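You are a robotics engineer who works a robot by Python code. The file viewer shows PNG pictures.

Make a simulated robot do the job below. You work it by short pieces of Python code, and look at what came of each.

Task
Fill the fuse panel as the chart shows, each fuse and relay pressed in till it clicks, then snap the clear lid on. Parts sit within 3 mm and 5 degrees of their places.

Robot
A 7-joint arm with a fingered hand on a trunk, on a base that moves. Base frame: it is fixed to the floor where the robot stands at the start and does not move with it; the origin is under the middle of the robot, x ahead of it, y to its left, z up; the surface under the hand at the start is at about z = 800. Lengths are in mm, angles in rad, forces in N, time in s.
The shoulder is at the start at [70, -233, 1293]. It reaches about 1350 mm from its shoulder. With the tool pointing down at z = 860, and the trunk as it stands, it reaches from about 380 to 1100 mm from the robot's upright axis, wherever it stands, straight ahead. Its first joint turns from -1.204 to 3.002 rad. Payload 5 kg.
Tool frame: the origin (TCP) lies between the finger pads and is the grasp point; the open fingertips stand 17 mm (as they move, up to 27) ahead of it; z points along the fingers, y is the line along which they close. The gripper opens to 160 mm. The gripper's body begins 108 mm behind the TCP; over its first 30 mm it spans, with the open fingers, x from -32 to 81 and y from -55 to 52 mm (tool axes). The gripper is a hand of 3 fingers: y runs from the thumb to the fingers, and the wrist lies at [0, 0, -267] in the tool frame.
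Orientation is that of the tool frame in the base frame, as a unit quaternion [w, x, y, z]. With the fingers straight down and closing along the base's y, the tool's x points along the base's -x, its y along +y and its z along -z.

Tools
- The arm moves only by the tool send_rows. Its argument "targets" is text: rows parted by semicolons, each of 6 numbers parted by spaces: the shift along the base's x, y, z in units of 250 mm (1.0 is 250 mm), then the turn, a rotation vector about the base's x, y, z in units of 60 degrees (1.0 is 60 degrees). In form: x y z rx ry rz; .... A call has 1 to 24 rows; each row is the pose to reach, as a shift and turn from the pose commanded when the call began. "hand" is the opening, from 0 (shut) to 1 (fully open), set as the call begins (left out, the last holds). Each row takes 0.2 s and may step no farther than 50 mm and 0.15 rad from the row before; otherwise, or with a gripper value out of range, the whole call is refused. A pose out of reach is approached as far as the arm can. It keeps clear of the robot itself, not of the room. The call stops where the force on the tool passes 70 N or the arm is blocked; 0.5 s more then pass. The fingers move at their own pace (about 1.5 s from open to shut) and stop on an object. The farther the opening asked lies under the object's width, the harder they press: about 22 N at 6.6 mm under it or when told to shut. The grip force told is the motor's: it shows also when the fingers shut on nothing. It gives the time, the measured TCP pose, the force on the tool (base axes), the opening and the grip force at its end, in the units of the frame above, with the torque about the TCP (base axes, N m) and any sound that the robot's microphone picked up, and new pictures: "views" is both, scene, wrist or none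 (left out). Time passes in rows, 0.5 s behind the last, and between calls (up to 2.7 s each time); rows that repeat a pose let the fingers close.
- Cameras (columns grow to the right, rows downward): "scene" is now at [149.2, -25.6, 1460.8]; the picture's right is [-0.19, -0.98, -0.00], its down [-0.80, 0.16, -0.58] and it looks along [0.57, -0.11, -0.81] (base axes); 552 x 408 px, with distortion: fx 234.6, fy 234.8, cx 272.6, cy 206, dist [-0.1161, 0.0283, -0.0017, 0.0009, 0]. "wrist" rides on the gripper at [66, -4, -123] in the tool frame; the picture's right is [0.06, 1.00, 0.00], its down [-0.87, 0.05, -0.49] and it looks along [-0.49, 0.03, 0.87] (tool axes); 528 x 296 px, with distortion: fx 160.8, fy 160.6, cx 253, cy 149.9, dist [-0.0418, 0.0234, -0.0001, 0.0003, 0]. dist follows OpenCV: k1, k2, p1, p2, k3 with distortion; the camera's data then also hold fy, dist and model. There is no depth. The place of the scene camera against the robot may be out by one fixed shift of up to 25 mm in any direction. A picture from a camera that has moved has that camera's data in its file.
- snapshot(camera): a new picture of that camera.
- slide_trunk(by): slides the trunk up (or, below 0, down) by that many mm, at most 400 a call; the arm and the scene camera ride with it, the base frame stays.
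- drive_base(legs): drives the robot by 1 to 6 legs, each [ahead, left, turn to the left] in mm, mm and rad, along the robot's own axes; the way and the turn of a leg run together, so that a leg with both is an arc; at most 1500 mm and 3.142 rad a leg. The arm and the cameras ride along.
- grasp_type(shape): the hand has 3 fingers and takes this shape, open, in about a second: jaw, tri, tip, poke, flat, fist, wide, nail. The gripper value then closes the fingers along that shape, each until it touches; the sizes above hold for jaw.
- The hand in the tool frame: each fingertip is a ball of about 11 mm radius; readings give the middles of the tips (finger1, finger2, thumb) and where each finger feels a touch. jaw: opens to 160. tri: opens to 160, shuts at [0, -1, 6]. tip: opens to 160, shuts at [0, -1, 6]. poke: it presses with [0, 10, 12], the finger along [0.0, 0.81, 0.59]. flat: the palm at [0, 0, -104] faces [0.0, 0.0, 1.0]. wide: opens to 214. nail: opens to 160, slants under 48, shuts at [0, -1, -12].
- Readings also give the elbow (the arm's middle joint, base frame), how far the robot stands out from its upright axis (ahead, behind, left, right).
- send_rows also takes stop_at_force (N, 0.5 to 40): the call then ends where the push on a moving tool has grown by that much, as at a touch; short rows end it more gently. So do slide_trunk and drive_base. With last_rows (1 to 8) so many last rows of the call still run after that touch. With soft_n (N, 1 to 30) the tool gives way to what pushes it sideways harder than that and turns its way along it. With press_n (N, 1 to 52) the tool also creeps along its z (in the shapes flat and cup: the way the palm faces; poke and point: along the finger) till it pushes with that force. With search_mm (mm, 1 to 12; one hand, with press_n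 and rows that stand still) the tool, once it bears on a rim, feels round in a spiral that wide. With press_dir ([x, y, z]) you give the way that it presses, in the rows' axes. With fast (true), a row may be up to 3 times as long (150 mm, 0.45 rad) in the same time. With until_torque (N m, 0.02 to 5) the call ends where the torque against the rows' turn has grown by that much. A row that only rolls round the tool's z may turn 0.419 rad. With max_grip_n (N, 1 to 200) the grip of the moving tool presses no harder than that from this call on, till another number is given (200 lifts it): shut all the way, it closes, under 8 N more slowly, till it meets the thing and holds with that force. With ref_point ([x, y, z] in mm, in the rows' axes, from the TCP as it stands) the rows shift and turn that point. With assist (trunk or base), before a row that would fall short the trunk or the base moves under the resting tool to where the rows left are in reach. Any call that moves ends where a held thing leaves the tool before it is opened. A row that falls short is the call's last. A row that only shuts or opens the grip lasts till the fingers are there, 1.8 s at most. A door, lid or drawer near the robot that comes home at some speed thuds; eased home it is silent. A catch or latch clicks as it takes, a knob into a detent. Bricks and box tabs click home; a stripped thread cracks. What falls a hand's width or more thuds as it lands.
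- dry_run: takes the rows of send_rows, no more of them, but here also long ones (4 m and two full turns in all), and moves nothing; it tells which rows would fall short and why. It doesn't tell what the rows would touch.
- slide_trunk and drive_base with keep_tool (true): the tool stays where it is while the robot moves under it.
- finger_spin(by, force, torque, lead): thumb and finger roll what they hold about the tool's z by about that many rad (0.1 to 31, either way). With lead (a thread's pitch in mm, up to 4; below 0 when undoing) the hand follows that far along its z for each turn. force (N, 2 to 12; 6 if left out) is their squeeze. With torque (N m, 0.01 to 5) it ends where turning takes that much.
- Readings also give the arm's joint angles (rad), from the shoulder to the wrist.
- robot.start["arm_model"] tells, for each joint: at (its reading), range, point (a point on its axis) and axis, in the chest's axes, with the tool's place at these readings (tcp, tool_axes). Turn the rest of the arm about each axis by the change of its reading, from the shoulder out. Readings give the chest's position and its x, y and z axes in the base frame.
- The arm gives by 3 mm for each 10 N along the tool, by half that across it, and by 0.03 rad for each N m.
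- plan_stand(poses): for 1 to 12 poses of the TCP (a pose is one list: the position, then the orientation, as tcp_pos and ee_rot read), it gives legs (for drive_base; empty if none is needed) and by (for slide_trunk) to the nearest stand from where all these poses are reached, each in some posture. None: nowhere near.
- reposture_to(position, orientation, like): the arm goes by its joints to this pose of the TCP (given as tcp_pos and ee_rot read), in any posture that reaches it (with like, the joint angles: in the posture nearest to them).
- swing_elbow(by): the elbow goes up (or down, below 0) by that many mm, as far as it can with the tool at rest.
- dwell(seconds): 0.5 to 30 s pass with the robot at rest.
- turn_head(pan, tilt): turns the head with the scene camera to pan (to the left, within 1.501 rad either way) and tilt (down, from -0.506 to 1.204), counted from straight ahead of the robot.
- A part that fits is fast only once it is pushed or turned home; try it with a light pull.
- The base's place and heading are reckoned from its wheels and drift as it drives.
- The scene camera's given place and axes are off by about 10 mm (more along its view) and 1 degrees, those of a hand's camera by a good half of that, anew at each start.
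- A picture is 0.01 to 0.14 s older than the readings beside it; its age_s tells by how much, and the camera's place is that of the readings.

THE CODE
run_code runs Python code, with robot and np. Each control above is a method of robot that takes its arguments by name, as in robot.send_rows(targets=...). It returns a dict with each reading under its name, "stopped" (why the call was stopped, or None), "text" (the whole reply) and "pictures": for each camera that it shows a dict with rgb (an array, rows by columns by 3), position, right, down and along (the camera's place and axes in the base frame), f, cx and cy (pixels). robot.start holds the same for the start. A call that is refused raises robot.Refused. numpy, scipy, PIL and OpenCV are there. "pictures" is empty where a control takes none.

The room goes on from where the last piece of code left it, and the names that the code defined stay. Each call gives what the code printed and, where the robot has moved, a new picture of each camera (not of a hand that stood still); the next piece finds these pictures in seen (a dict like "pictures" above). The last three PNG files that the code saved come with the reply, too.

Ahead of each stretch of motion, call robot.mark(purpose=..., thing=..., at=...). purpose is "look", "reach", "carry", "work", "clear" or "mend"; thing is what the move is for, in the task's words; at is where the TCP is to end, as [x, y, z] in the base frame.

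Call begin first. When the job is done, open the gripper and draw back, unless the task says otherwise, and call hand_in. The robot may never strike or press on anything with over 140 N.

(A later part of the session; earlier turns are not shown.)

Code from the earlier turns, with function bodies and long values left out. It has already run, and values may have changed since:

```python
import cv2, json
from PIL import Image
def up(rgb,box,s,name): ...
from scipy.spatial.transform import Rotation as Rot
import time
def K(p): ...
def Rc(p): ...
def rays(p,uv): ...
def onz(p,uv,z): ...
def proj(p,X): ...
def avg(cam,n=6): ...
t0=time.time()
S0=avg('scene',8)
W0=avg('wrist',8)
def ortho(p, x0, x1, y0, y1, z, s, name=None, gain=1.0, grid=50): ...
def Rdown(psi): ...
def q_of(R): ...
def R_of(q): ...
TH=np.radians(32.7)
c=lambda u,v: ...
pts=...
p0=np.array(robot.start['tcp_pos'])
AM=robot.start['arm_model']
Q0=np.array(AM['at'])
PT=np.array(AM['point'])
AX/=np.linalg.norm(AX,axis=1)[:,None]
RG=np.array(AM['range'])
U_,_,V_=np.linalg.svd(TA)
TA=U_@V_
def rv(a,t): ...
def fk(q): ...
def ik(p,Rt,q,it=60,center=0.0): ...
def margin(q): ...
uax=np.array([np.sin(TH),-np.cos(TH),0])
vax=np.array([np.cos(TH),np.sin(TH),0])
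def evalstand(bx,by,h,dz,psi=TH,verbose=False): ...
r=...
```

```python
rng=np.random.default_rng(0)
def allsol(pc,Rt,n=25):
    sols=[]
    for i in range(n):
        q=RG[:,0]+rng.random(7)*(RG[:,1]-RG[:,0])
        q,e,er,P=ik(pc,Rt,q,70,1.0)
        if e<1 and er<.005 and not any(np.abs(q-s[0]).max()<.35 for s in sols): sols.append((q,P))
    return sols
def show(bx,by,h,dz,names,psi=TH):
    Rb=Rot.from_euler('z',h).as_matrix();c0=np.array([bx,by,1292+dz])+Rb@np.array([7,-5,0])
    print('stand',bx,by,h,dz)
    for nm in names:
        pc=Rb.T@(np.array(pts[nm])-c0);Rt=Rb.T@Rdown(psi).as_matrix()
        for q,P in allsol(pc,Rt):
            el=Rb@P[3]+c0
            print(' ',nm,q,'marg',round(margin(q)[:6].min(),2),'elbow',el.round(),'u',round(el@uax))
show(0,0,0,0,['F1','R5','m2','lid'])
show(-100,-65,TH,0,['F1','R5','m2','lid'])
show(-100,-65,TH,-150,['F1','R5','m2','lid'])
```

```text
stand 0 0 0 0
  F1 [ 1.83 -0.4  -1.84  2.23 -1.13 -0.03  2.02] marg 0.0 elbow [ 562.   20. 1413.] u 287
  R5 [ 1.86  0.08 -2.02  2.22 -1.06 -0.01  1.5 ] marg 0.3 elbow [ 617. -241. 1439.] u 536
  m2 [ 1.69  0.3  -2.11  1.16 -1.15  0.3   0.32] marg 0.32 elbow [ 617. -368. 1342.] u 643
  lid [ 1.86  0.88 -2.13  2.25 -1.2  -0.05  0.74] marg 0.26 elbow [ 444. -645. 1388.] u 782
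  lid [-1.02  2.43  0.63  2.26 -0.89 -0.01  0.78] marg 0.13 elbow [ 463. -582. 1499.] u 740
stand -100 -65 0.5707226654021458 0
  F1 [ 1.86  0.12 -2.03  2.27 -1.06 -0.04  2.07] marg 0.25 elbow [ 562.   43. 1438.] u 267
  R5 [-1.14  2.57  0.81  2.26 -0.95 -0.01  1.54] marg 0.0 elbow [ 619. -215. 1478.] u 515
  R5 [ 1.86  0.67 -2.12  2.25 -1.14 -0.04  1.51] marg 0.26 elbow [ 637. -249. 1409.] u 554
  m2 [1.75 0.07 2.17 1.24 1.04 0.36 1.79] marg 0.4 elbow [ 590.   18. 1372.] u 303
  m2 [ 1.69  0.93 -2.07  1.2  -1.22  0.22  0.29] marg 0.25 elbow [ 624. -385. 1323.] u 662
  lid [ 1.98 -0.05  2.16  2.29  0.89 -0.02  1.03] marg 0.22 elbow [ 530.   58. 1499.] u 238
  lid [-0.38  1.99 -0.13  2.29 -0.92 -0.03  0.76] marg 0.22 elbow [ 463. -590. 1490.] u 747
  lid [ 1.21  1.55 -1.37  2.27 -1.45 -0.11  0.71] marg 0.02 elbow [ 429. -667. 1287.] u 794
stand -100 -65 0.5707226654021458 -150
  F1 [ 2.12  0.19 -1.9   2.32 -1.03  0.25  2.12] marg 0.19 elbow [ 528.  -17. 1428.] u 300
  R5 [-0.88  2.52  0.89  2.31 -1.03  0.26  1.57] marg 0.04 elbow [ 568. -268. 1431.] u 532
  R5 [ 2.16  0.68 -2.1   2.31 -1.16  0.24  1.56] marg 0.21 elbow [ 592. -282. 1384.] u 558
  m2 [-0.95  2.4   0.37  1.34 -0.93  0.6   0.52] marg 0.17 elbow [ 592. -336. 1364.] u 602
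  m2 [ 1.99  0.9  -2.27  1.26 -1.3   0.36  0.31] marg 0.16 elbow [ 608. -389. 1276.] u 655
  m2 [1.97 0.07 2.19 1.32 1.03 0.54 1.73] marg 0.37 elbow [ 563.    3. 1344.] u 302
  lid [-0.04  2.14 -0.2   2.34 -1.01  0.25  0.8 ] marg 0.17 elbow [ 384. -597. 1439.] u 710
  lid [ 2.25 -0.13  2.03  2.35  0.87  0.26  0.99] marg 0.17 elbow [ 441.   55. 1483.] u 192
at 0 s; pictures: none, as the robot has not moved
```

```python
def uv2(u,v): return (u*uax+v*vax)[:2]
show(*uv2(-100,-120),TH,250,['F1','R5','m2','lid'])
for nm,uvp,z in [('frame foot',(353,284),0),('leg foot',(323,275),0),('wall foot',(335,262),0),('curtain foot',(380,292),0),('table corner',(380.5,202),800)]:
    X=onz(S0,uvp,z)[0];print(nm,X,X@uax,X@vax)
def score(u,v,h,dz,seed):
    b=uv2(u,v);Rb=Rot.from_euler('z',h).as_matrix();c0=np.array([*b,1292+dz])+Rb@np.array([7,-5,0])
    mm=9;eu=-1e9;em=0
    for nm in ('F1','R1','F7','m2','m3','m4','lid'):
        pc=Rb.T@(np.array(pts[nm])-c0);Rt=Rb.T@Rdown(TH).as_matrix()
        q,e,er,P=ik(pc,Rt,seed,40,1.0)
        mm=min(mm,margin(q)[:6].min());eu=max(eu,(Rb@P[3]+c0)@uax);em=max(em,e)
    return round(mm,2),round(eu),round(em)
t0=time.time()
for u in (0,-150,-300):
  for v in (-50,-150):
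    for h in (0,TH,TH+.4):
      print(u,v,round(h,2),[score(u,v,h,dz,[1.86,.5,-2.1,2.2,-1.1,0,1.5]) for dz in (-100,0,150)])
print(time.time()-t0)
```

```text
stand -155.00532588120222 19.322239737212016 0.5707226654021458 250
  F1 [ 1.34  0.36 -2.1   2.07 -1.11 -0.47  1.66] marg 0.35 elbow [ 559.    3. 1404.] u 300
  F1 [-0.08  0.19 -0.64  2.11  0.31 -1.95 -1.21] marg 0.06 elbow [  71. -215.  988.] u 220
  R5 [ 1.26  0.86 -1.91  1.97 -1.1  -0.39  1.05] marg 0.36 elbow [ 562. -275. 1415.] u 535
  R5 [-0.06  0.11 -0.07  2.01  0.31 -1.96 -1.78] marg 0.05 elbow [  70. -188.  985.] u 197
  m2 [ 1.07  0.34  1.19  0.32  1.22 -0.64  2.69] marg 0.24 elbow [ 541.  -76. 1311.] u 356
  m2 [ 0.69  0.49  0.37  0.65 -0.83 -1.42 -1.35] marg 0.58 elbow [ 467. -187. 1190.] u 409
  m2 [ 1.21  0.72 -1.87  0.52 -1.05  0.31 -0.07] marg 0.42 elbow [ 566. -201. 1378.] u 475
  m2 [1.26 0.38 2.17 0.49 1.08 0.26 2.12] marg 0.38 elbow [ 564.  -78. 1370.] u 370
  m2 [ 0.81  0.61 -0.02  0.45 -1.13 -1.1  -0.95] marg 0.34 elbow [ 509. -212. 1256.] u 454
  lid [ 0.61  1.46 -1.27  1.87 -0.96 -0.26  0.3 ] marg 0.51 elbow [ 386. -568. 1474.] u 687
  lid [-1.13  2.    0.05  1.9  -0.46 -0.11  0.53] marg 0.02 elbow [ 498. -444. 1613.] u 643
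  lid [ 0.07 -0.02  0.89  1.9  -0.18 -1.94 -2.3 ] marg 0.06 elbow [  98. -120.  985.] u 153
  lid [ 1.45  0.09  2.2   1.86  1.01 -0.28  1.23] marg 0.37 elbow [ 539.   91. 1455.] u 214
frame foot [ 482.3  -602.28    0.  ] 767.3829410032838 80.48692501404234
leg foot [ 579.75 -433.31    0.  ] 677.835508286953 253.77681022402916
wall foot [ 648.02 -538.68    0.  ] 803.3937459286352 254.30125583211444
curtain foot [ 395.39 -751.85    0.  ] 846.2897733866968 -73.45488157871453
table corner [ 554.81 -496.72  800.  ] 717.7276795746814 198.53371486818932
0 -50 0 [(np.float64(0.08), 755, 0), (np.float64(0.03), 772, 0), (np.float64(0.04), 777, 0)]
0 -50 0.57 [(np.float64(0.0), 781, 103), (np.float64(0.0), 792, 63), (np.float64(0.09), 794, 0)]
0 -50 0.97 [(np.float64(0.0), 680, 185), (np.float64(0.0), 706, 157), (np.float64(0.0), 719, 28)]
0 -150 0 [(np.float64(0.0), 726, 12), (np.float64(0.0), 742, 30), (np.float64(0.0), 747, 152)]
0 -150 0.57 [(np.float64(0.0), 790, 56), (np.float64(0.03), 790, 0), (np.float64(0.26), 783, 0)]
0 -150 0.97 [(np.float64(0.0), 676, 78), (np.float64(0.0), 705, 46), (np.float64(0.1), 720, 0)]
-150 -50 0 [(np.float64(0.14), 623, 0), (np.float64(0.14), 638, 0), (np.float64(0.0), 641, 68)]
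-150 -50 0.57 [(np.float64(0.0), 637, 82), (np.float64(0.0), 635, 49), (np.float64(0.1), 644, 0)]
-150 -50 0.97 [(np.float64(0.0), 549, 184), (np.float64(0.0), 560, 141), (np.float64(0.0), 571, 10)]
-150 -150 0 [(np.float64(0.0), 601, 182), (np.float64(0.0), 617, 226), (np.float64(0.0), 619, 238)]
-150 -150 0.57 [(np.float64(0.03), 638, 0), (np.float64(0.09), 645, 0), (np.float64(0.27), 643, 0)]
-150 -150 0.97 [(np.float64(0.0), 522, 65), (np.float64(0.0), 557, 30), (np.float64(0.13), 570, 0)]
-300 -50 0 [(np.float64(0.0), 478, 213), (np.float64(0.0), 491, 204), (np.float64(0.0), 493, 210)]
-300 -50 0.57 [(np.float64(0.0), 494, 106), (np.float64(0.0), 493, 68), (np.float64(0.08), 493, 0)]
-300 -50 0.97 [(np.float64(0.0), 392, 183), (np.float64(0.0), 415, 143), (np.float64(0.0), 424, 25)]
-300 -150 0 [(np.float64(0.0), 459, 235), (np.float64(0.0), 473, 238), (np.float64(0.0), 472, 251)]
-300 -150 0.57 [(np.float64(0.0), 480, 192), (np.float64(0.0), 494, 129), (np.float64(0.0), 494, 156)]
-300 -150 0.97 [(np.float64(0.0), 377, 128), (np.float64(0.0), 406, 42), (np.float64(0.0), 427, 49)]
16.8974711894989
at 0 s; pictures: none, as the robot has not moved
```

```python
seedB=[1.5,.6,-2.0,2.0,-1.1,-.2,1.3]
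for u in (-130,-180,-230):
  for v in (-80,-130):
    for h in (TH-.2,TH,TH+.15):
      print(u,v,round(h,2),[tuple(float(x) for x in score(u,v,h,dz,seedB)) for dz in (120,170,220)])
```

```text
-130 -80 0.37 [(0.18, 674.0, 0.0), (0.25, 671.0, 0.0), (0.33, 668.0, 0.0)]
-130 -80 0.57 [(0.1, 664.0, 0.0), (0.17, 665.0, 0.0), (0.25, 664.0, 0.0)]
-130 -80 0.72 [(0.05, 641.0, 0.0), (0.12, 645.0, 0.0), (0.21, 646.0, 0.0)]
-130 -130 0.37 [(0.25, 670.0, 0.0), (0.11, 667.0, 0.0), (0.0, 662.0, 25.0)]
-130 -130 0.57 [(0.19, 664.0, 0.0), (0.26, 663.0, 0.0), (0.33, 660.0, 0.0)]
-130 -130 0.72 [(0.13, 645.0, 0.0), (0.21, 647.0, 0.0), (0.28, 646.0, 0.0)]
-180 -80 0.37 [(0.2, 624.0, 0.0), (0.27, 622.0, 0.0), (0.11, 619.0, 0.0)]
-180 -80 0.57 [(0.12, 614.0, 0.0), (0.19, 615.0, 0.0), (0.27, 614.0, 0.0)]
-180 -80 0.72 [(0.06, 590.0, 0.0), (0.13, 595.0, 0.0), (0.22, 596.0, 0.0)]
-180 -130 0.37 [(0.0, 622.0, 28.0), (0.0, 619.0, 74.0), (0.0, 614.0, 140.0)]
-180 -130 0.57 [(0.21, 615.0, 0.0), (0.26, 614.0, 0.0), (0.07, 611.0, 0.0)]
-180 -130 0.72 [(0.14, 594.0, 0.0), (0.21, 597.0, 0.0), (0.29, 596.0, 0.0)]
-230 -80 0.37 [(0.05, 574.0, 0.0), (0.0, 573.0, 24.0), (0.0, 570.0, 84.0)]
-230 -80 0.57 [(0.1, 563.0, 0.0), (0.17, 565.0, 0.0), (0.21, 565.0, 0.0)]
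-230 -80 0.72 [(0.04, 539.0, 0.0), (0.11, 544.0, 0.0), (0.2, 546.0, 0.0)]
-230 -130 0.37 [(0.0, 572.0, 127.0), (0.0, 570.0, 163.0), (0.0, 565.0, 194.0)]
-230 -130 0.57 [(0.0, 565.0, 1.0), (0.0, 564.0, 31.0), (0.0, 562.0, 96.0)]
-230 -130 0.72 [(0.12, 544.0, 0.0), (0.16, 547.0, 0.0), (0.01, 546.0, 0.0)]
at 0 s; pictures: none, as the robot has not moved
```

```python
LOG=[]
def rep(r):
    print('t',r['t'],'stop',r['stopped'],'tcp',r['tcp_pos'],'F',r['force'],'w',r['gripper_width'],'gf',r['finger_force'])
robot.mark(purpose='reach',thing='fuse panel',at=[495,100,1080])
r=robot.drive_base(legs=[[-136,140,float(TH)]])
print(r['text'])
```

```text
t: 2.1
tcp_pos: [493.0, 108.4, 1077.1]
ee_rot: [-0.001, -0.288, 0.958, 0.002]
force: [0.4, 0.2, -1.6]
ft_torque: [0.01, 0.03, -0.03]
gripper_width: 160.1
finger_force: 0.1
shape: jaw
fingertips: [[14.8, 89.9, 5.4], [-15.5, 90.1, 6.5], [0.2, -92.4, 5.0]]
joint angles: [-0.546, 2.26, 0.593, 2.297, -1.121, 0.374, 1.196]
elbow: [429.5, -291.6, 1597.9]
trunk travel left (down, up): [-683.0, 257.0]
robot x, y, heading: [-170.1, 94.0, 0.585]
stands out: [622.0, 280.0, 280.0, 759.0]
chest position: [-164.0, 89.6, 1292.1]
chest axes: [[0.8333, 0.5528, -0.0033], [-0.5528, 0.8333, 0.0058], [0.006, -0.003, 1.0]]
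head pan, tilt: [-0.195, 0.946]
at 2 s; pictures: scene, wrist
```

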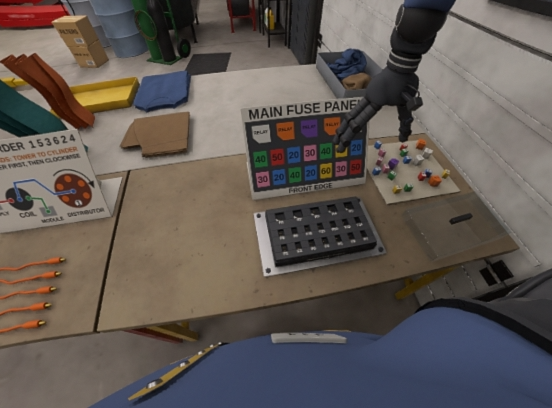

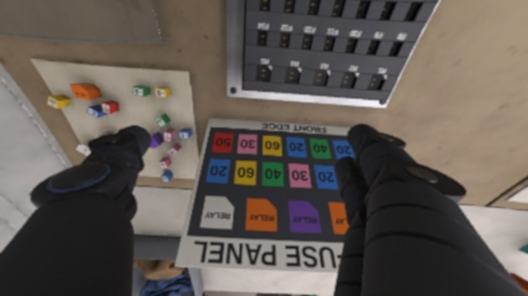

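```python
VIEWS={}
last=r
def keep(name,cam='wrist',n=4):
    p=avg(cam,n); p['tcp']=np.array(last['tcp_pos'],float);p['quat']=np.array(last['ee_rot'],float);p['tips']=np.array(last['fingertips']);VIEWS[name]=p;return p
W1=keep('W1',n=6);S1=keep('S1','scene',4)
print(W1['position'],W1['right'],W1['down'],W1['along'])
up(W1['rgb'],(215,0,445,115),6,'a.png')
up(W1['rgb'],(25,50,215,195),6,'b.png')
up(S1['rgb'],(235,90,525,290),4.5,'c.png')
```

```text
[ 441.5   66.6 1201.9] [-0.6  0.8  0. ] [0.7  0.52 0.49] [ 0.39  0.3  -0.87]
at 2 s; pictures: a.png, b.png, c.png
```

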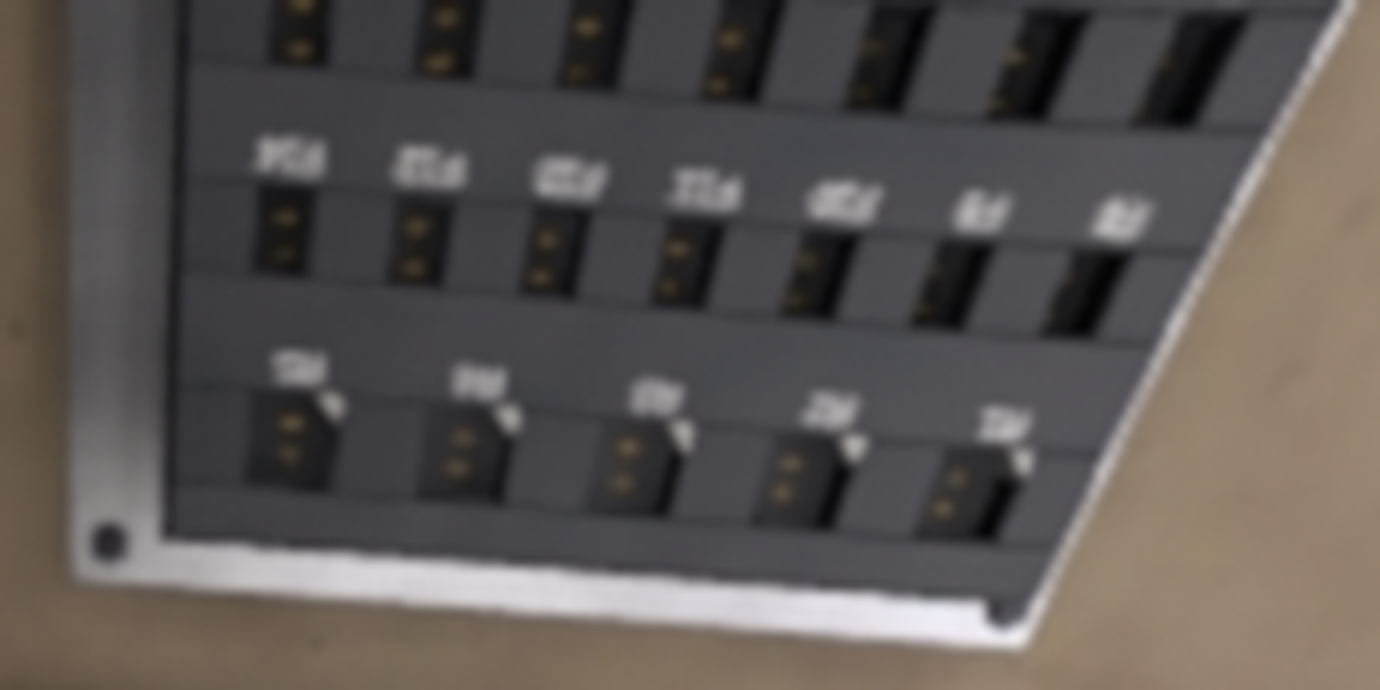

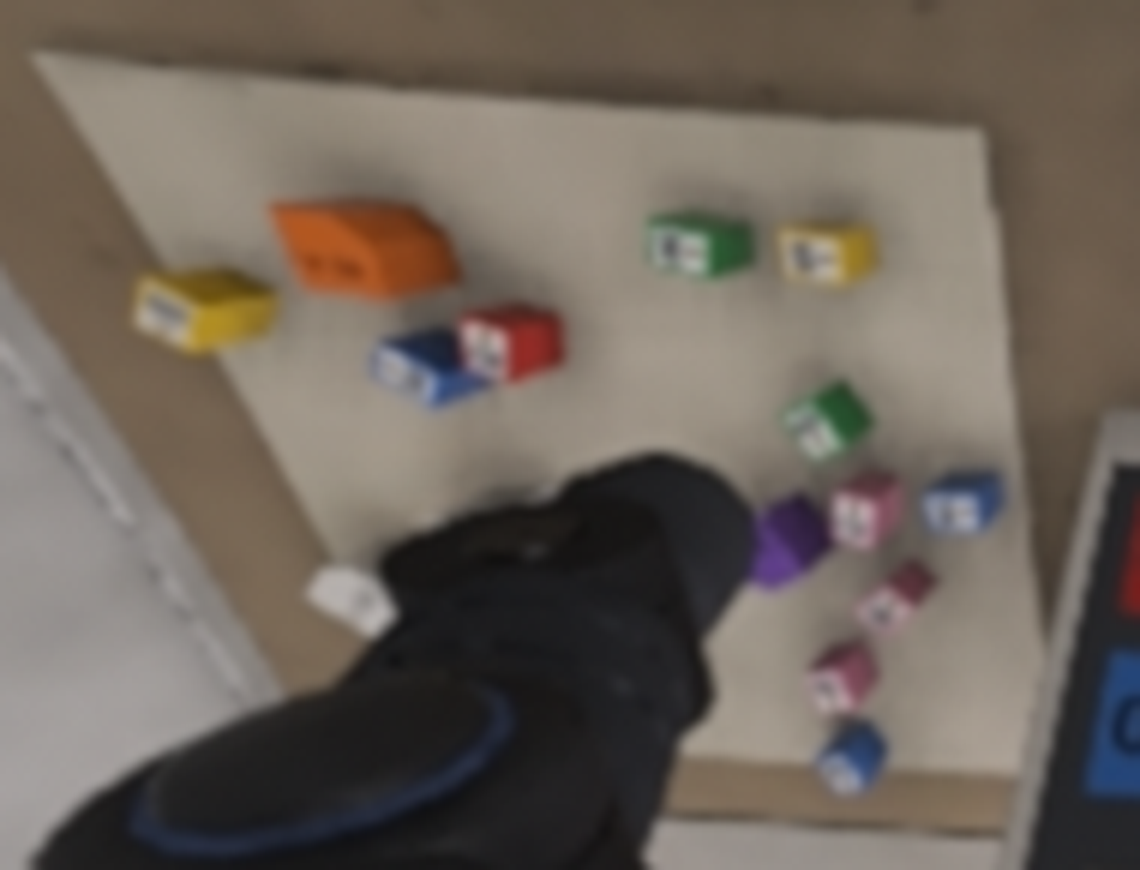

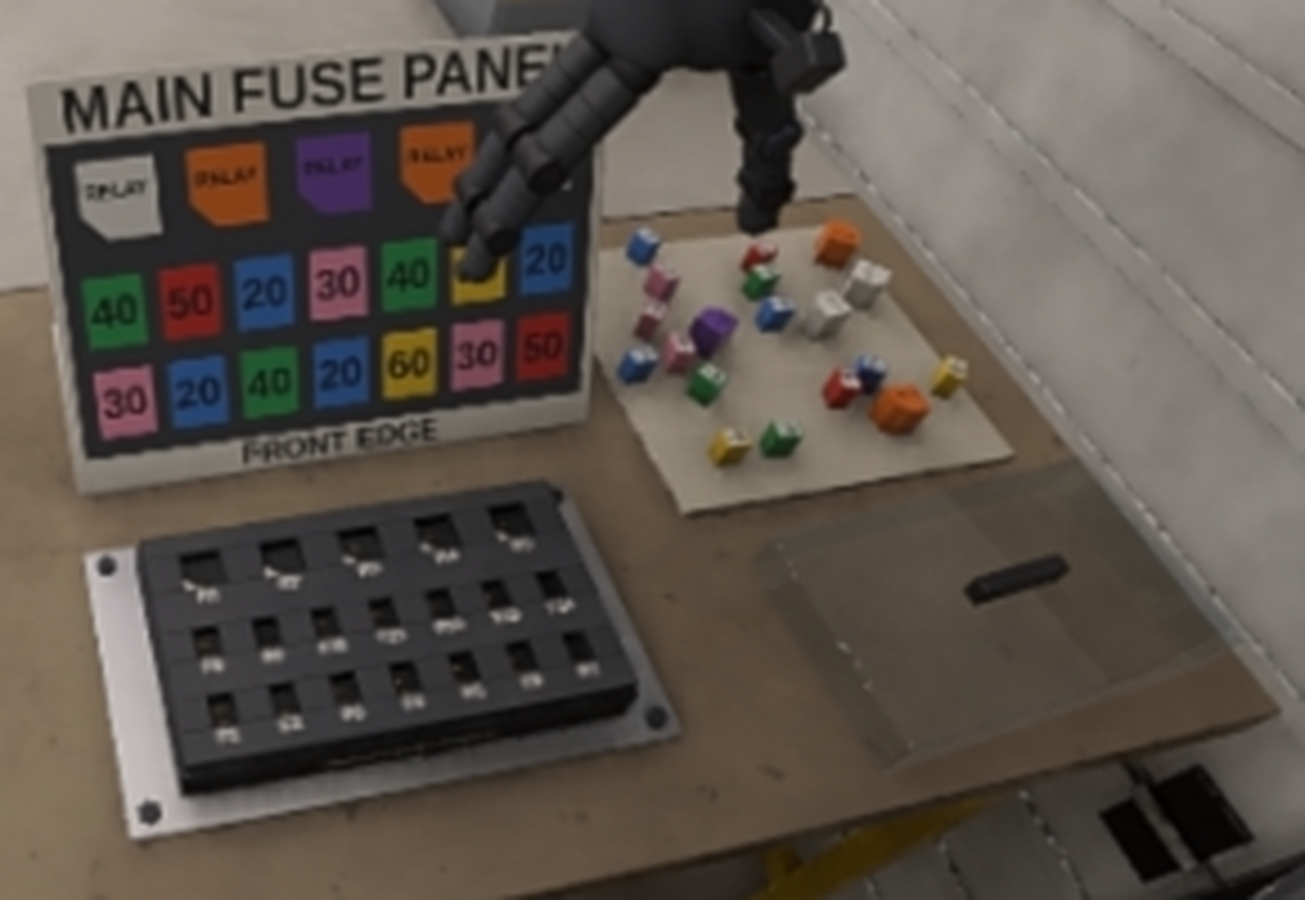

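```python
def tri(obs):
    A=np.zeros((3,3));b=np.zeros(3);L=[]
    for p,uv in obs:
        d=rays(p,uv)[0];o=np.array(p['position'],float);M=np.eye(3)-np.outer(d,d);A+=M;b+=M@o;L.append((M,o))
    X=np.linalg.solve(A,b);return X,[round(float(np.linalg.norm(M@(X-o))),1) for M,o in L]
def T(X): X=np.array(X);return np.array([X@uax,X@vax,X[2]])
s1=lambda u,v:(235+u/4.5-.5,90+v/4.5-.5)
s0=lambda u,v:(10+u/3.5-.5,110+v/3.5-.5)
w0=lambda u,v:(180+u/3.5-.5,v/3.5-.5)
w1b=lambda u,v:(25+u/6-.5,50+v/6-.5)
w1a=lambda u,v:(215+u/6-.5,v/6-.5)
for nm,o in {'chart top right':[(W1,(175.5,265.5)),(S0,s0(590,53))],
 'chart bot right':[(W1,w1b(1105,410)),(S1,s1(588,420)),(S0,s0(748,347)),(W0,w0(818,435))],
 'mat near left':[(W1,w1b(985,128)),(S1,s1(682,514)),(S0,s0(850,387)),(W0,w0(744,334))],
 'mat near right':[(W1,w1b(30,50)),(S1,s1(1014,456)),(S0,s0(1071,215)),(W0,w0(312,539))],
 'mat near left ww':[(W1,w1b(985,128)),(W0,w0(744,334))],
 'mat near right ww':[(W1,w1b(30,50)),(W0,w0(312,539))],
 'screw':[(W1,w1a(108,543)),(W0,w0(926,297))],
 'R5':[(W1,w1a(292,438)),(S1,s1(512,522))],
 'block corner':[(W1,w1a(165,540)),(S1,s1(548,482))],
 }.items():
    X,e=tri(o);print(nm,X,'uvz',T(X),e)
# joint-space sweep of the elbow for the change of posture
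ch=np.array(last['chest position'])+[0,0,190];CA=np.array(last['chest axes']).T
qa=np.array(last['joint angles'])
tgt=np.r_[uv2(400,480),1000]
qb,e,er,P=ik(CA.T@(tgt-ch),CA.T@Rdown(TH).as_matrix(),seedB,60,1.0);print(tgt,qb,e,T(CA@P[3]+ch))
for s in np.linspace(0,1,11):
    x,R,P,A=fk(qa+(qb-qa)*s);print(round(s,1),'tcp',T(CA@x+ch),'elbow',T(CA@P[3]+ch),'z axis',(CA@R)[:,2])
```

```text
chart top right [ 770.56  140.67 1060.46] uvz [ 297.91  724.43 1060.46] [5.6, 5.6]
chart bot right [608.47  54.2  826.81] uvz [283.11 541.32 826.81] [5.9, 2.6, 7.0, 1.8]
mat near left [544.25 -32.21 825.69] uvz [321.13 440.6  825.69] [6.6, 4.6, 9.5, 1.8]
mat near right [ 721.27 -298.88  818.7 ] uvz [641.16 445.49 818.7 ] [5.9, 2.4, 6.1, 0.9]
mat near left ww [541.48 -31.26 821.15] uvz [318.84 438.78 821.15] [2.6, 2.6]
mat near right ww [ 720.1  -299.4   814.61] uvz [640.98 444.23 814.61] [2.5, 2.5]
screw [515.41  66.17 825.31] uvz [222.76 469.47 825.31] [0.9, 0.9]
R5 [445.45  96.48 873.62] uvz [159.46 426.97 873.62] [2.2, 2.2]
block corner [493.9   80.83 870.12] uvz [198.81 459.29 870.12] [0.3, 0.3]
[ 620.02  -77.29 1000.  ] [ 1.58  1.39 -1.86  1.95 -1.31 -0.1   0.57] 2.7847474288855413e-13 [ 605.83  124.94 1472.19]
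0.0 tcp [ 170.87  469.01 1271.6 ] elbow [ 479.08  206.71 1784.79] z axis [-0. -0. -1.]
0.1 tcp [ 269.61  471.04 1283.92] elbow [ 515.78  127.77 1780.86] z axis [ 0.07  0.01 -1.  ]
0.2 tcp [ 352.63  456.38 1279.47] elbow [ 548.07   58.22 1755.31] z axis [ 0.11  0.03 -0.99]
0.3 tcp [ 413.93  434.91 1255.69] elbow [ 575.17    3.92 1712.56] z axis [ 0.12  0.06 -0.99]
0.4 tcp [ 450.68  415.89 1215.48] elbow [ 596.52  -30.97 1658.7 ] z axis [ 0.1   0.1  -0.99]
0.5 tcp [ 463.66  405.56 1165.54] elbow [ 611.82  -44.43 1600.8 ] z axis [ 0.08  0.13 -0.99]
0.6 tcp [ 457.18  406.18 1113.85] elbow [ 621.08  -36.86 1546.16] z axis [ 0.04  0.15 -0.99]
0.7 tcp [ 438.43  416.67 1067.48] elbow [ 624.55  -10.92 1501.48] z axis [ 0.    0.16 -0.99]
0.8 tcp [ 416.49  434.21 1031.28] elbow [ 622.73   28.8  1472.19] z axis [-0.02  0.14 -0.99]
0.9 tcp [ 400.84  455.98 1008.11] elbow [ 616.24   76.32 1461.9 ] z axis [-0.03  0.08 -1.  ]
1.0 tcp [ 400.01  479.98 1000.01] elbow [ 605.83  124.94 1472.19] z axis [-0. -0. -1.]
at 2 s; pictures: none, as the robot has not moved
```

```python
tgt=np.r_[uv2(450,530),1010]
robot.mark(purpose='reach',thing='fuses on the mat',at=tgt.tolist())
r=robot.grasp_type(shape='tip');print(r['fingertips'],r['gripper_width'])
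r=robot.slide_trunk(by=180);rep(r)
ch=np.array(r['chest position']);CA=np.array(r['chest axes']).T
qb,e,er,P=ik(CA.T@(tgt-ch),CA.T@Rdown(TH).as_matrix(),seedB,60,1.0);print(qb,e,T(CA@P[3]+ch))
r=robot.reposture_to(position=tgt.tolist(),orientation=q_of(Rdown(TH)),like=qb.tolist());print(r['text']);last=r
```

```text
[[14.8, 89.9, 5.4], [-15.5, 90.1, 6.5], [0.2, -92.4, 5.0]] 160.1
t 5.7 stop None tcp [494.1, 107.7, 1257.7] F [0.6, 0.4, -0.1] w 160.1 gf 0.0
[ 1.7   1.35 -1.94  1.8  -1.32 -0.03  0.45] 5.684341886080802e-14 [ 601.02  146.12 1475.68]
t: 17.4
tcp_pos: [690.0, -92.1, 1008.8]
ee_rot: [-0.002, -0.279, 0.96, 0.0]
force: [-0.4, 0.3, -0.3]
ft_torque: [0.01, 0.0, -0.03]
gripper_width: 160.1
finger_force: 0.0
shape: tip
fingertips: [[14.8, 89.9, 5.4], [-15.5, 90.1, 6.5], [0.2, -92.4, 5.0]]
joint angles: [1.749, 1.344, -2.004, 1.812, -1.312, -0.026, 0.475]
elbow: [446.8, -426.5, 1486.9]
trunk travel left (down, up): [-863.0, 77.0]
robot x, y, heading: [-169.7, 93.8, 0.584]
stands out: [681.0, 280.0, 280.0, 867.0]
chest position: [-162.2, 86.8, 1475.7]
chest axes: [[0.834, 0.5518, -0.003], [-0.5518, 0.834, 0.0061], [0.0059, -0.0034, 1.0]]
head pan, tilt: [-0.195, 0.946]
at 17 s; pictures: scene, wrist
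```

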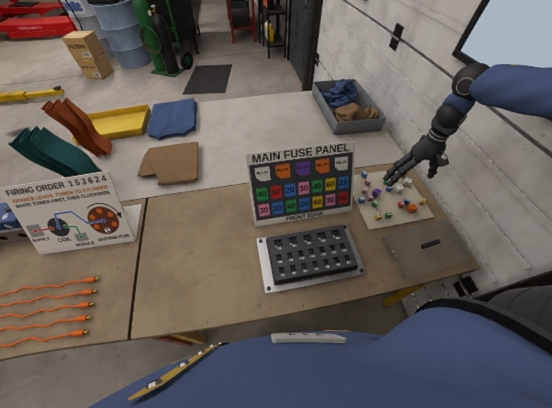

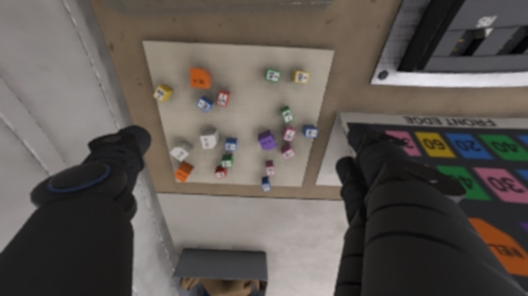

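```python
W2=keep('W2',n=8);S2=keep('S2','scene',3)
up(W2['rgb'],(140,50,330,200),7,'a.png')
def orthoT(p,u0,u1,v0,v1,z,s,name=None,gain=1.0,grid=20,gamma=1.0):
    us=u0+(np.arange(int((u1-u0)*s))+.5)/s;vs=v1-(np.arange(int((v1-v0)*s))+.5)/s
    V,U=np.meshgrid(vs,us,indexing='ij')
    X=U.ravel()[:,None]*uax+V.ravel()[:,None]*vax+[0,0,z]
    uv=proj(p,X).reshape(U.shape+(2,)).astype(np.float32)
    im=cv2.remap(p.get('f32',p['rgb'].astype(np.float32)),uv[...,0],uv[...,1],cv2.INTER_CUBIC)
    im=(255*np.clip(im*gain/255,0,1)**gamma).astype(np.uint8).copy()
    if grid:
        for v in range(int(np.ceil(v0/grid))*grid,int(v1)+1,grid):
            y=int((v1-v)*s);cv2.line(im,(0,y),(10,y),(0,255,255),1);cv2.putText(im,str(v),(12,y+4),0,.4,(0,255,255),1)
        for u in range(int(np.ceil(u0/grid))*grid,int(u1)+1,grid):
            x=int((u-u0)*s);cv2.line(im,(x,0),(x,10),(0,255,255),1);cv2.putText(im,str(u),(x-12,22),0,.4,(0,255,255),1)
    if name: Image.fromarray(im).save(name)
    return im
orthoT(W2,310,650,440,760,845,3.6,'b.png',1.3);
```

```text
at 17 s; pictures: a.png, b.png
```

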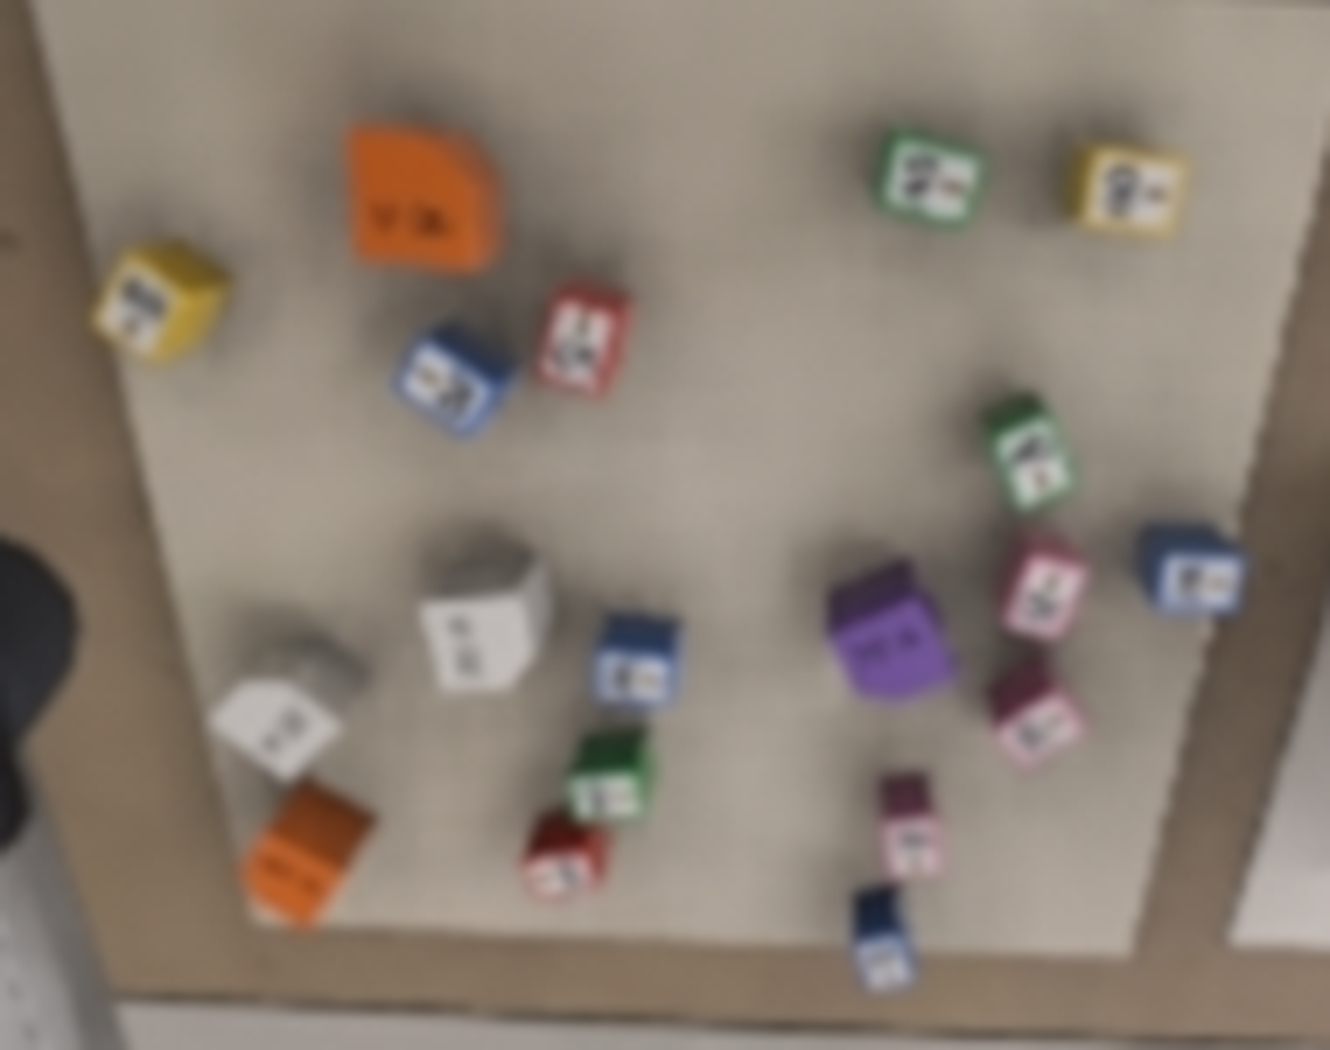

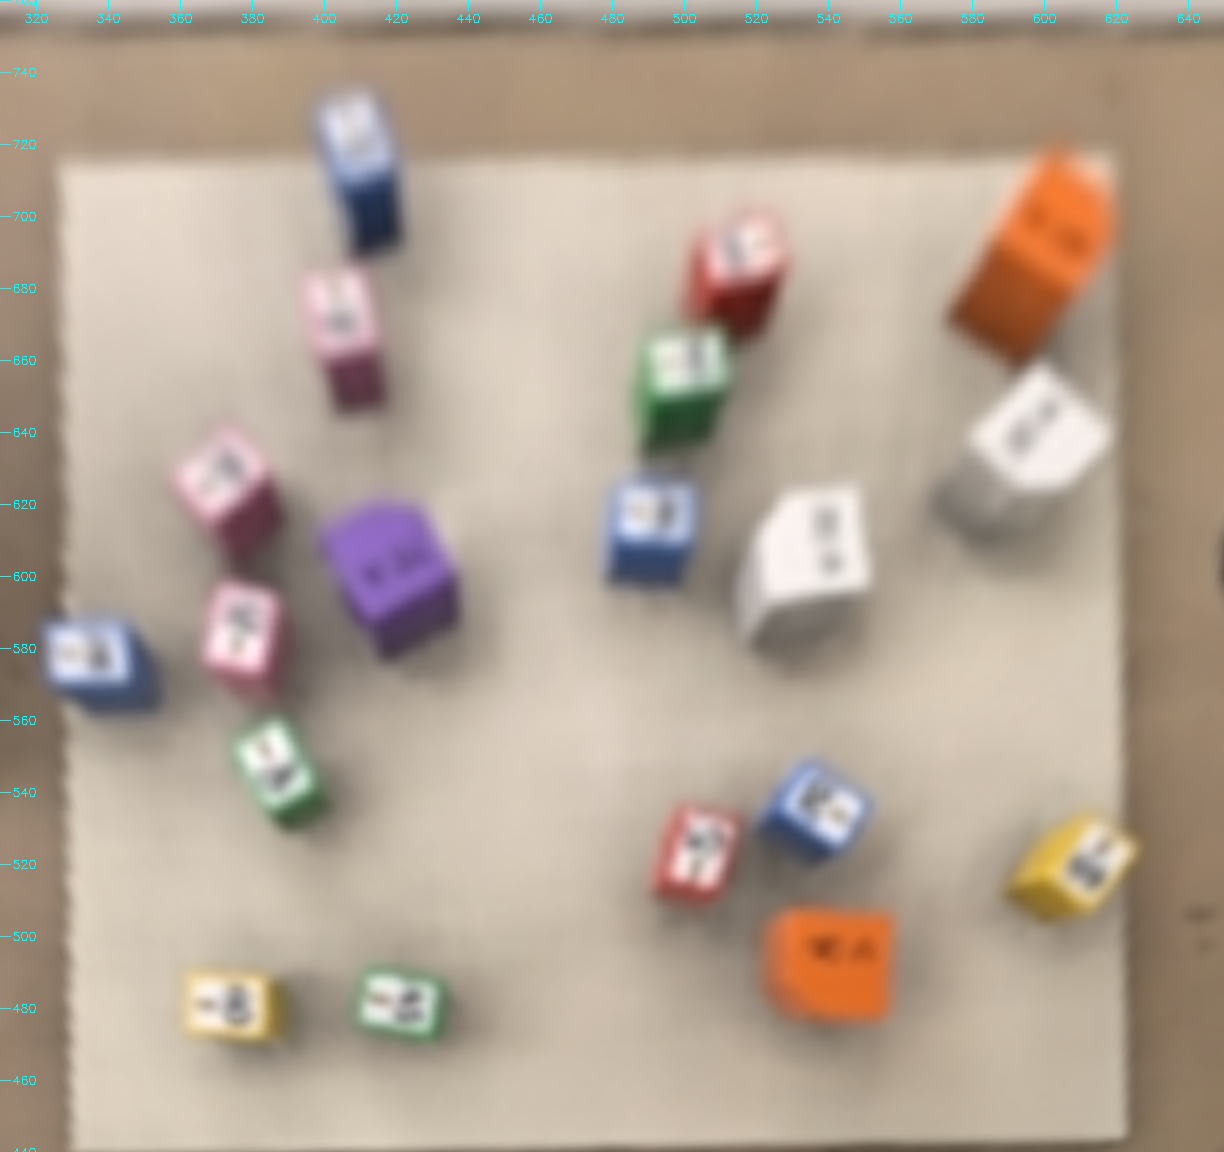

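```python
def B(u,v,z): return np.r_[uv2(u,v),z]
def cur(): return np.array(last['tcp_pos'],float),R_of(last['ee_rot'])
def yaw_of(R):
    M=R.as_matrix();return np.arctan2(-M[0,1],M[1,1])
def wrap(a,per=2*np.pi): return (a+per/2)%per-per/2
def fmt(rows): return ";".join(" ".join("%.5f"%x for x in np.r_[d/250,w/(np.pi/3)]) for d,w in rows)
def send(rows,**k):
    global last
    r=robot.send_rows(targets=fmt(rows),**k);last=r;LOG.append({a:b for a,b in r.items() if a!='pictures'});return r
def line(p,psi,step=40,rstep=.14,n=None,dpsi=None):
    p0,R0=cur();y0=yaw_of(R0)
    if dpsi is None: dpsi=wrap(psi-y0)
    d=np.array(p)-p0
    if n is None: n=max(2,int(np.ceil(1.25*max(np.linalg.norm(d)/step,abs(dpsi)/rstep))))
    tilt=(Rdown(y0)*R0.inv()).as_rotvec()
    rows=[]
    for k in range(1,n+1):
        t=k/n;s=.55*t+.45*(3*t*t-2*t**3)
        rows.append((d*s,(Rot.from_euler('z',dpsi*s)*Rot.from_rotvec(tilt*s)).as_rotvec()))
    return rows
tgt=B(374,481,915)
robot.mark(purpose='reach',thing='yellow 60 fuse',at=tgt.tolist())
r=send(line(tgt,TH,step=22),hand=.28);print(r['text']);print(tgt)
```

```text
t: 19.5
tcp_pos: [604.6, -55.2, 916.4]
ee_rot: [0.001, -0.284, 0.959, -0.001]
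force: [-0.3, 0.1, 0.3]
ft_torque: [0.01, 0.02, 0.0]
gripper_width: 49.8
finger_force: 2.1
shape: tip
fingertips: [[14.9, 33.0, 5.8], [-15.2, 32.7, 6.6], [0.1, -38.8, 4.6]]
joint angles: [1.602, 1.311, -2.059, 1.95, -1.138, -0.166, 0.613]
elbow: [459.2, -410.7, 1462.3]
joints allow a turn about the tool's z of: [2.269, -3.665]
trunk travel left (down, up): [-863.0, 77.0]
robot x, y, heading: [-169.7, 93.8, 0.584]
stands out: [643.0, 280.0, 280.0, 866.0]
chest position: [-161.6, 88.0, 1475.2]
chest axes: [[0.834, 0.5518, -0.003], [-0.5517, 0.834, 0.006], [0.0058, -0.0033, 1.0]]
head pan, tilt: [-0.195, 0.946]
[606.82 -54.87 915.  ]
at 20 s; pictures: scene, wrist
```

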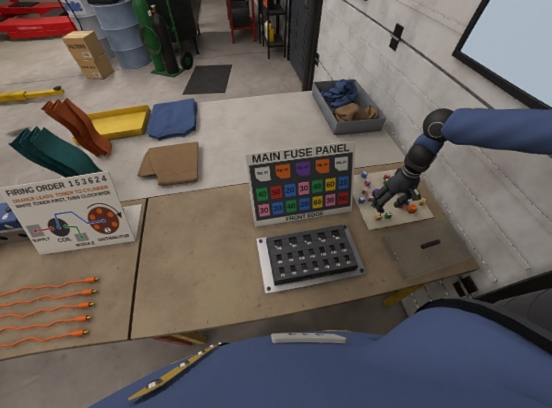

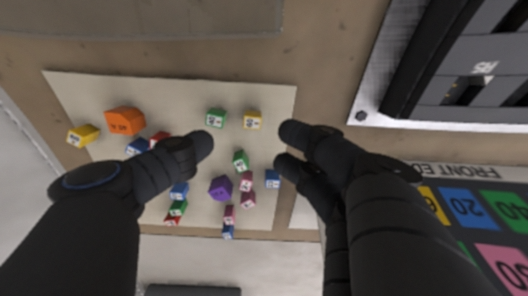

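```python
W3=keep('W3',n=8);S3=keep('S3','scene',4)
def gam(rgb,g=.55): return (255*(rgb/255.)**g).astype(np.uint8)
im=cv2.resize(gam(W3['rgb']),None,fx=2.6,fy=2.6,interpolation=cv2.INTER_CUBIC)
p,R=cur()
for t in last['fingertips']:
    X=p+R.apply(t);c=proj(W3,X)[0];rad=11*160.8/((X-W3['position'])@W3['along'])
    cv2.circle(im,tuple(((c+.5)*2.6).astype(int)),int(rad*2.6),(0,255,0),1)
Image.fromarray(im).save('a.png')
up(gam(S3['rgb'],.7),(350,110,460,230),9,'b.png')
up(W3['rgb'],(190,95,300,215),9,'c.png')
```

```text
at 20 s; pictures: a.png, b.png, c.png
```

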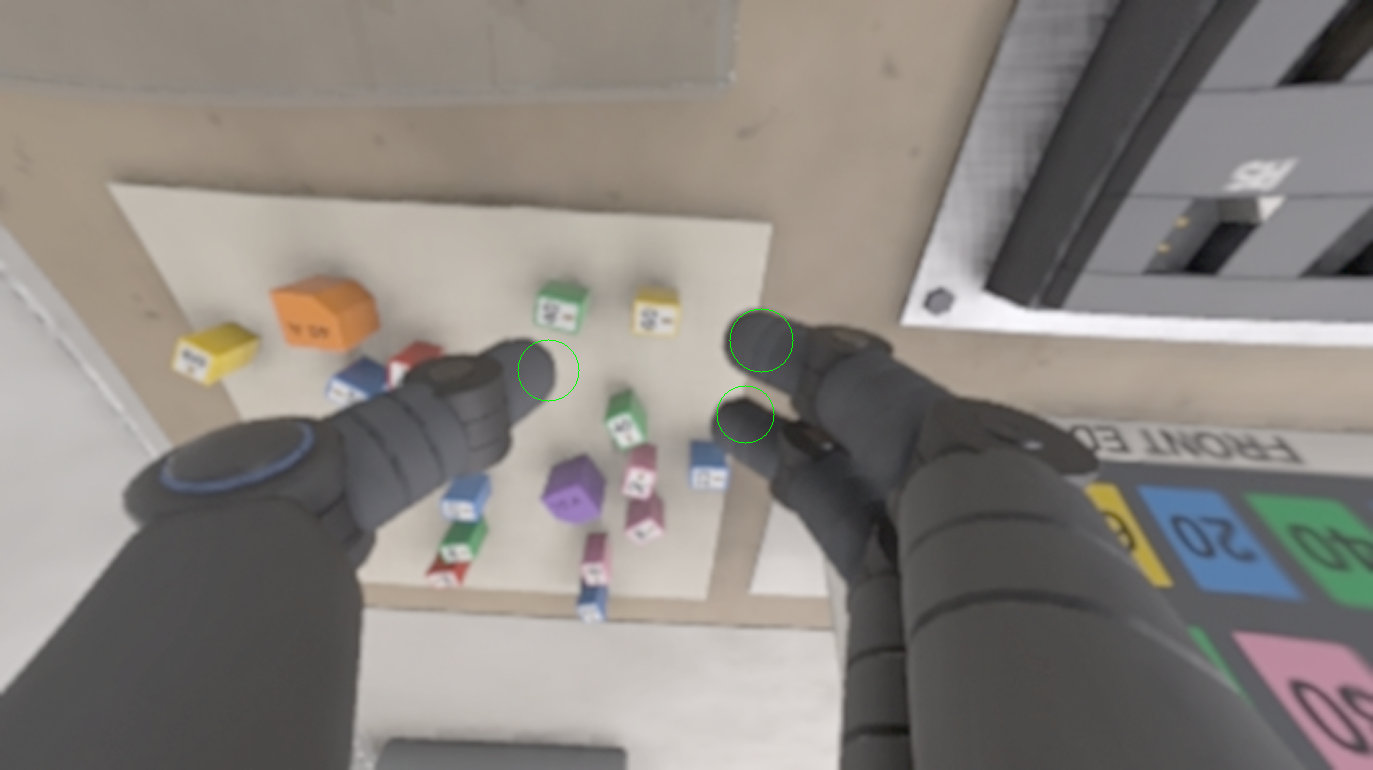

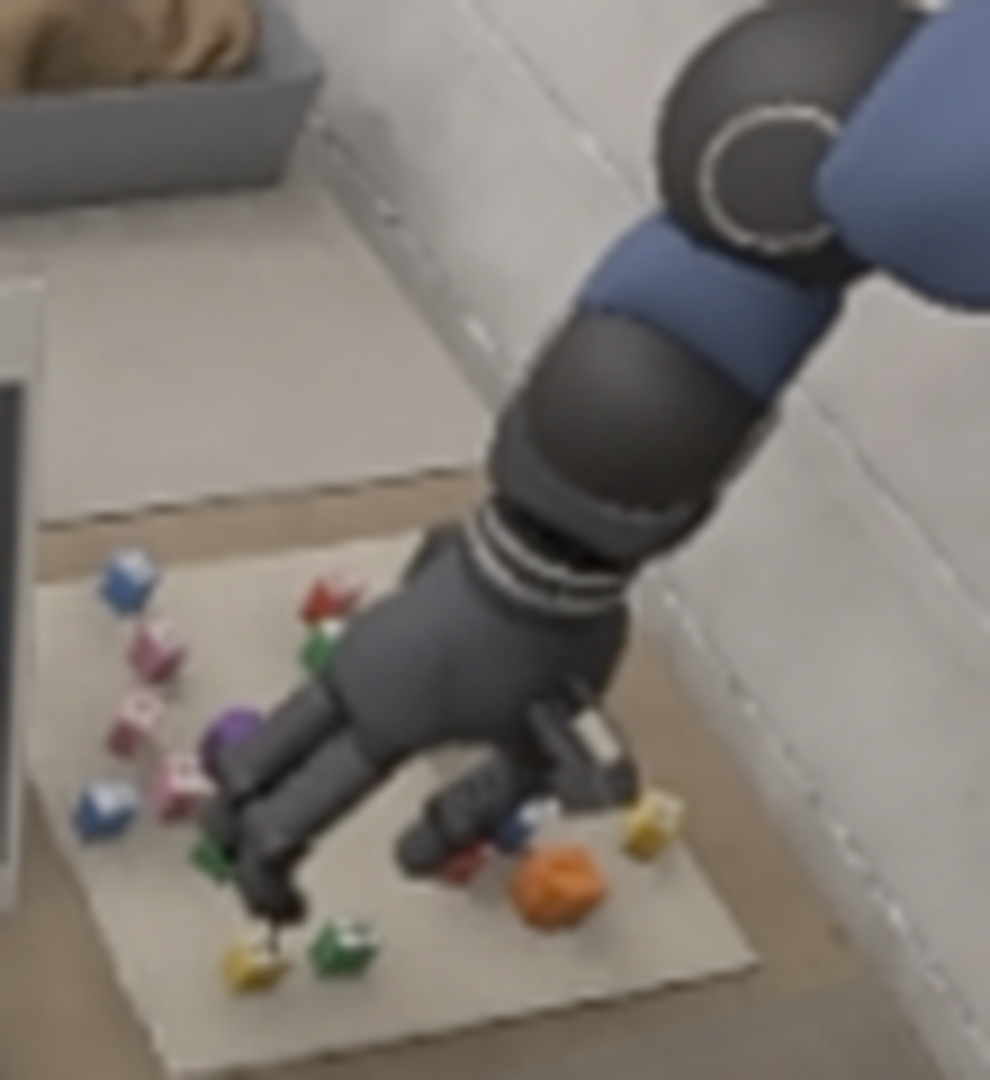

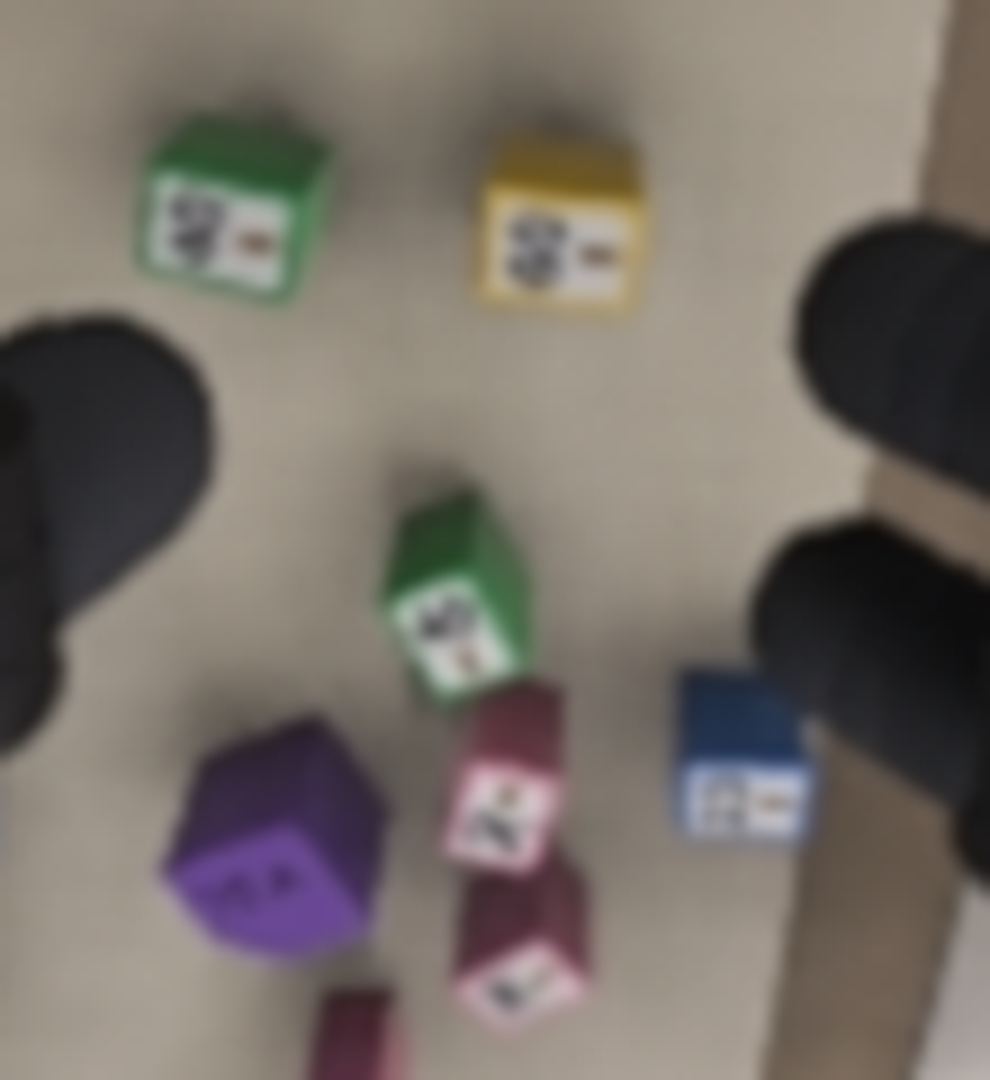

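```python
r=robot.dry_run(targets="0 0 0 0 0 0");print(r)
p,R=cur()
im=cv2.resize(gam(W2['rgb']),None,fx=2.6,fy=2.6,interpolation=cv2.INTER_CUBIC)
p,R=W2['tcp'],R_of(W2['quat'])
for t in W2['tips']:
    X=p+R.apply(t)
    d=X-W2['position'];D=np.linalg.norm(d);d/=D;e1=np.cross(d,[0,0,1.]);e1/=np.linalg.norm(e1);e2=np.cross(d,e1)
    for a in np.linspace(0,6.28,40):
        c=proj(W2,X+11*(np.cos(a)*e1+np.sin(a)*e2))[0];cv2.circle(im,tuple(((c+.5)*2.6).astype(int)),1,(0,255,0),-1)
Image.fromarray(im).save('a.png')
for k in ('W1','W2','W3'):
    w=VIEWS[k];R=R_of(w['quat']);print(k,R.inv().apply(w['position']-w['tcp']),(R.inv().as_matrix()@Rc(w)).T.round(4).tolist(),w['age_s'])
```

```text
{'stopped': None, 'text': 'every row is in reach\nfingertips at the last pose, as now bent (base frame): [[575.0, -36.0, 910.0], [601.0, -19.0, 910.0], [628.0, -89.0, 911.0]]', 'every row is in reach': '', 'fingertips at the last pose, as now bent (base frame)': [[575.0, -36.0, 910.0], [601.0, -19.0, 910.0], [628.0, -89.0, 911.0]], 'pictures': {}}
W1 [  66.11   -5.92 -124.78] [[0.0629, 0.998, 0.0009], [-0.87, 0.0553, -0.49], [-0.4891, 0.03, 0.8717]] 0.041
W2 [  68.53   -4.63 -123.94] [[0.0618, 0.9981, -0.0008], [-0.8702, 0.0535, -0.4897], [-0.4887, 0.031, 0.8719]] 0.032
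W3 [  66.9    -4.81 -124.28] [[0.0608, 0.9982, -0.0009], [-0.869, 0.0525, -0.4921], [-0.4912, 0.0307, 0.8705]] 0.03
at 20 s; pictures: scene, wrist, a.png
```

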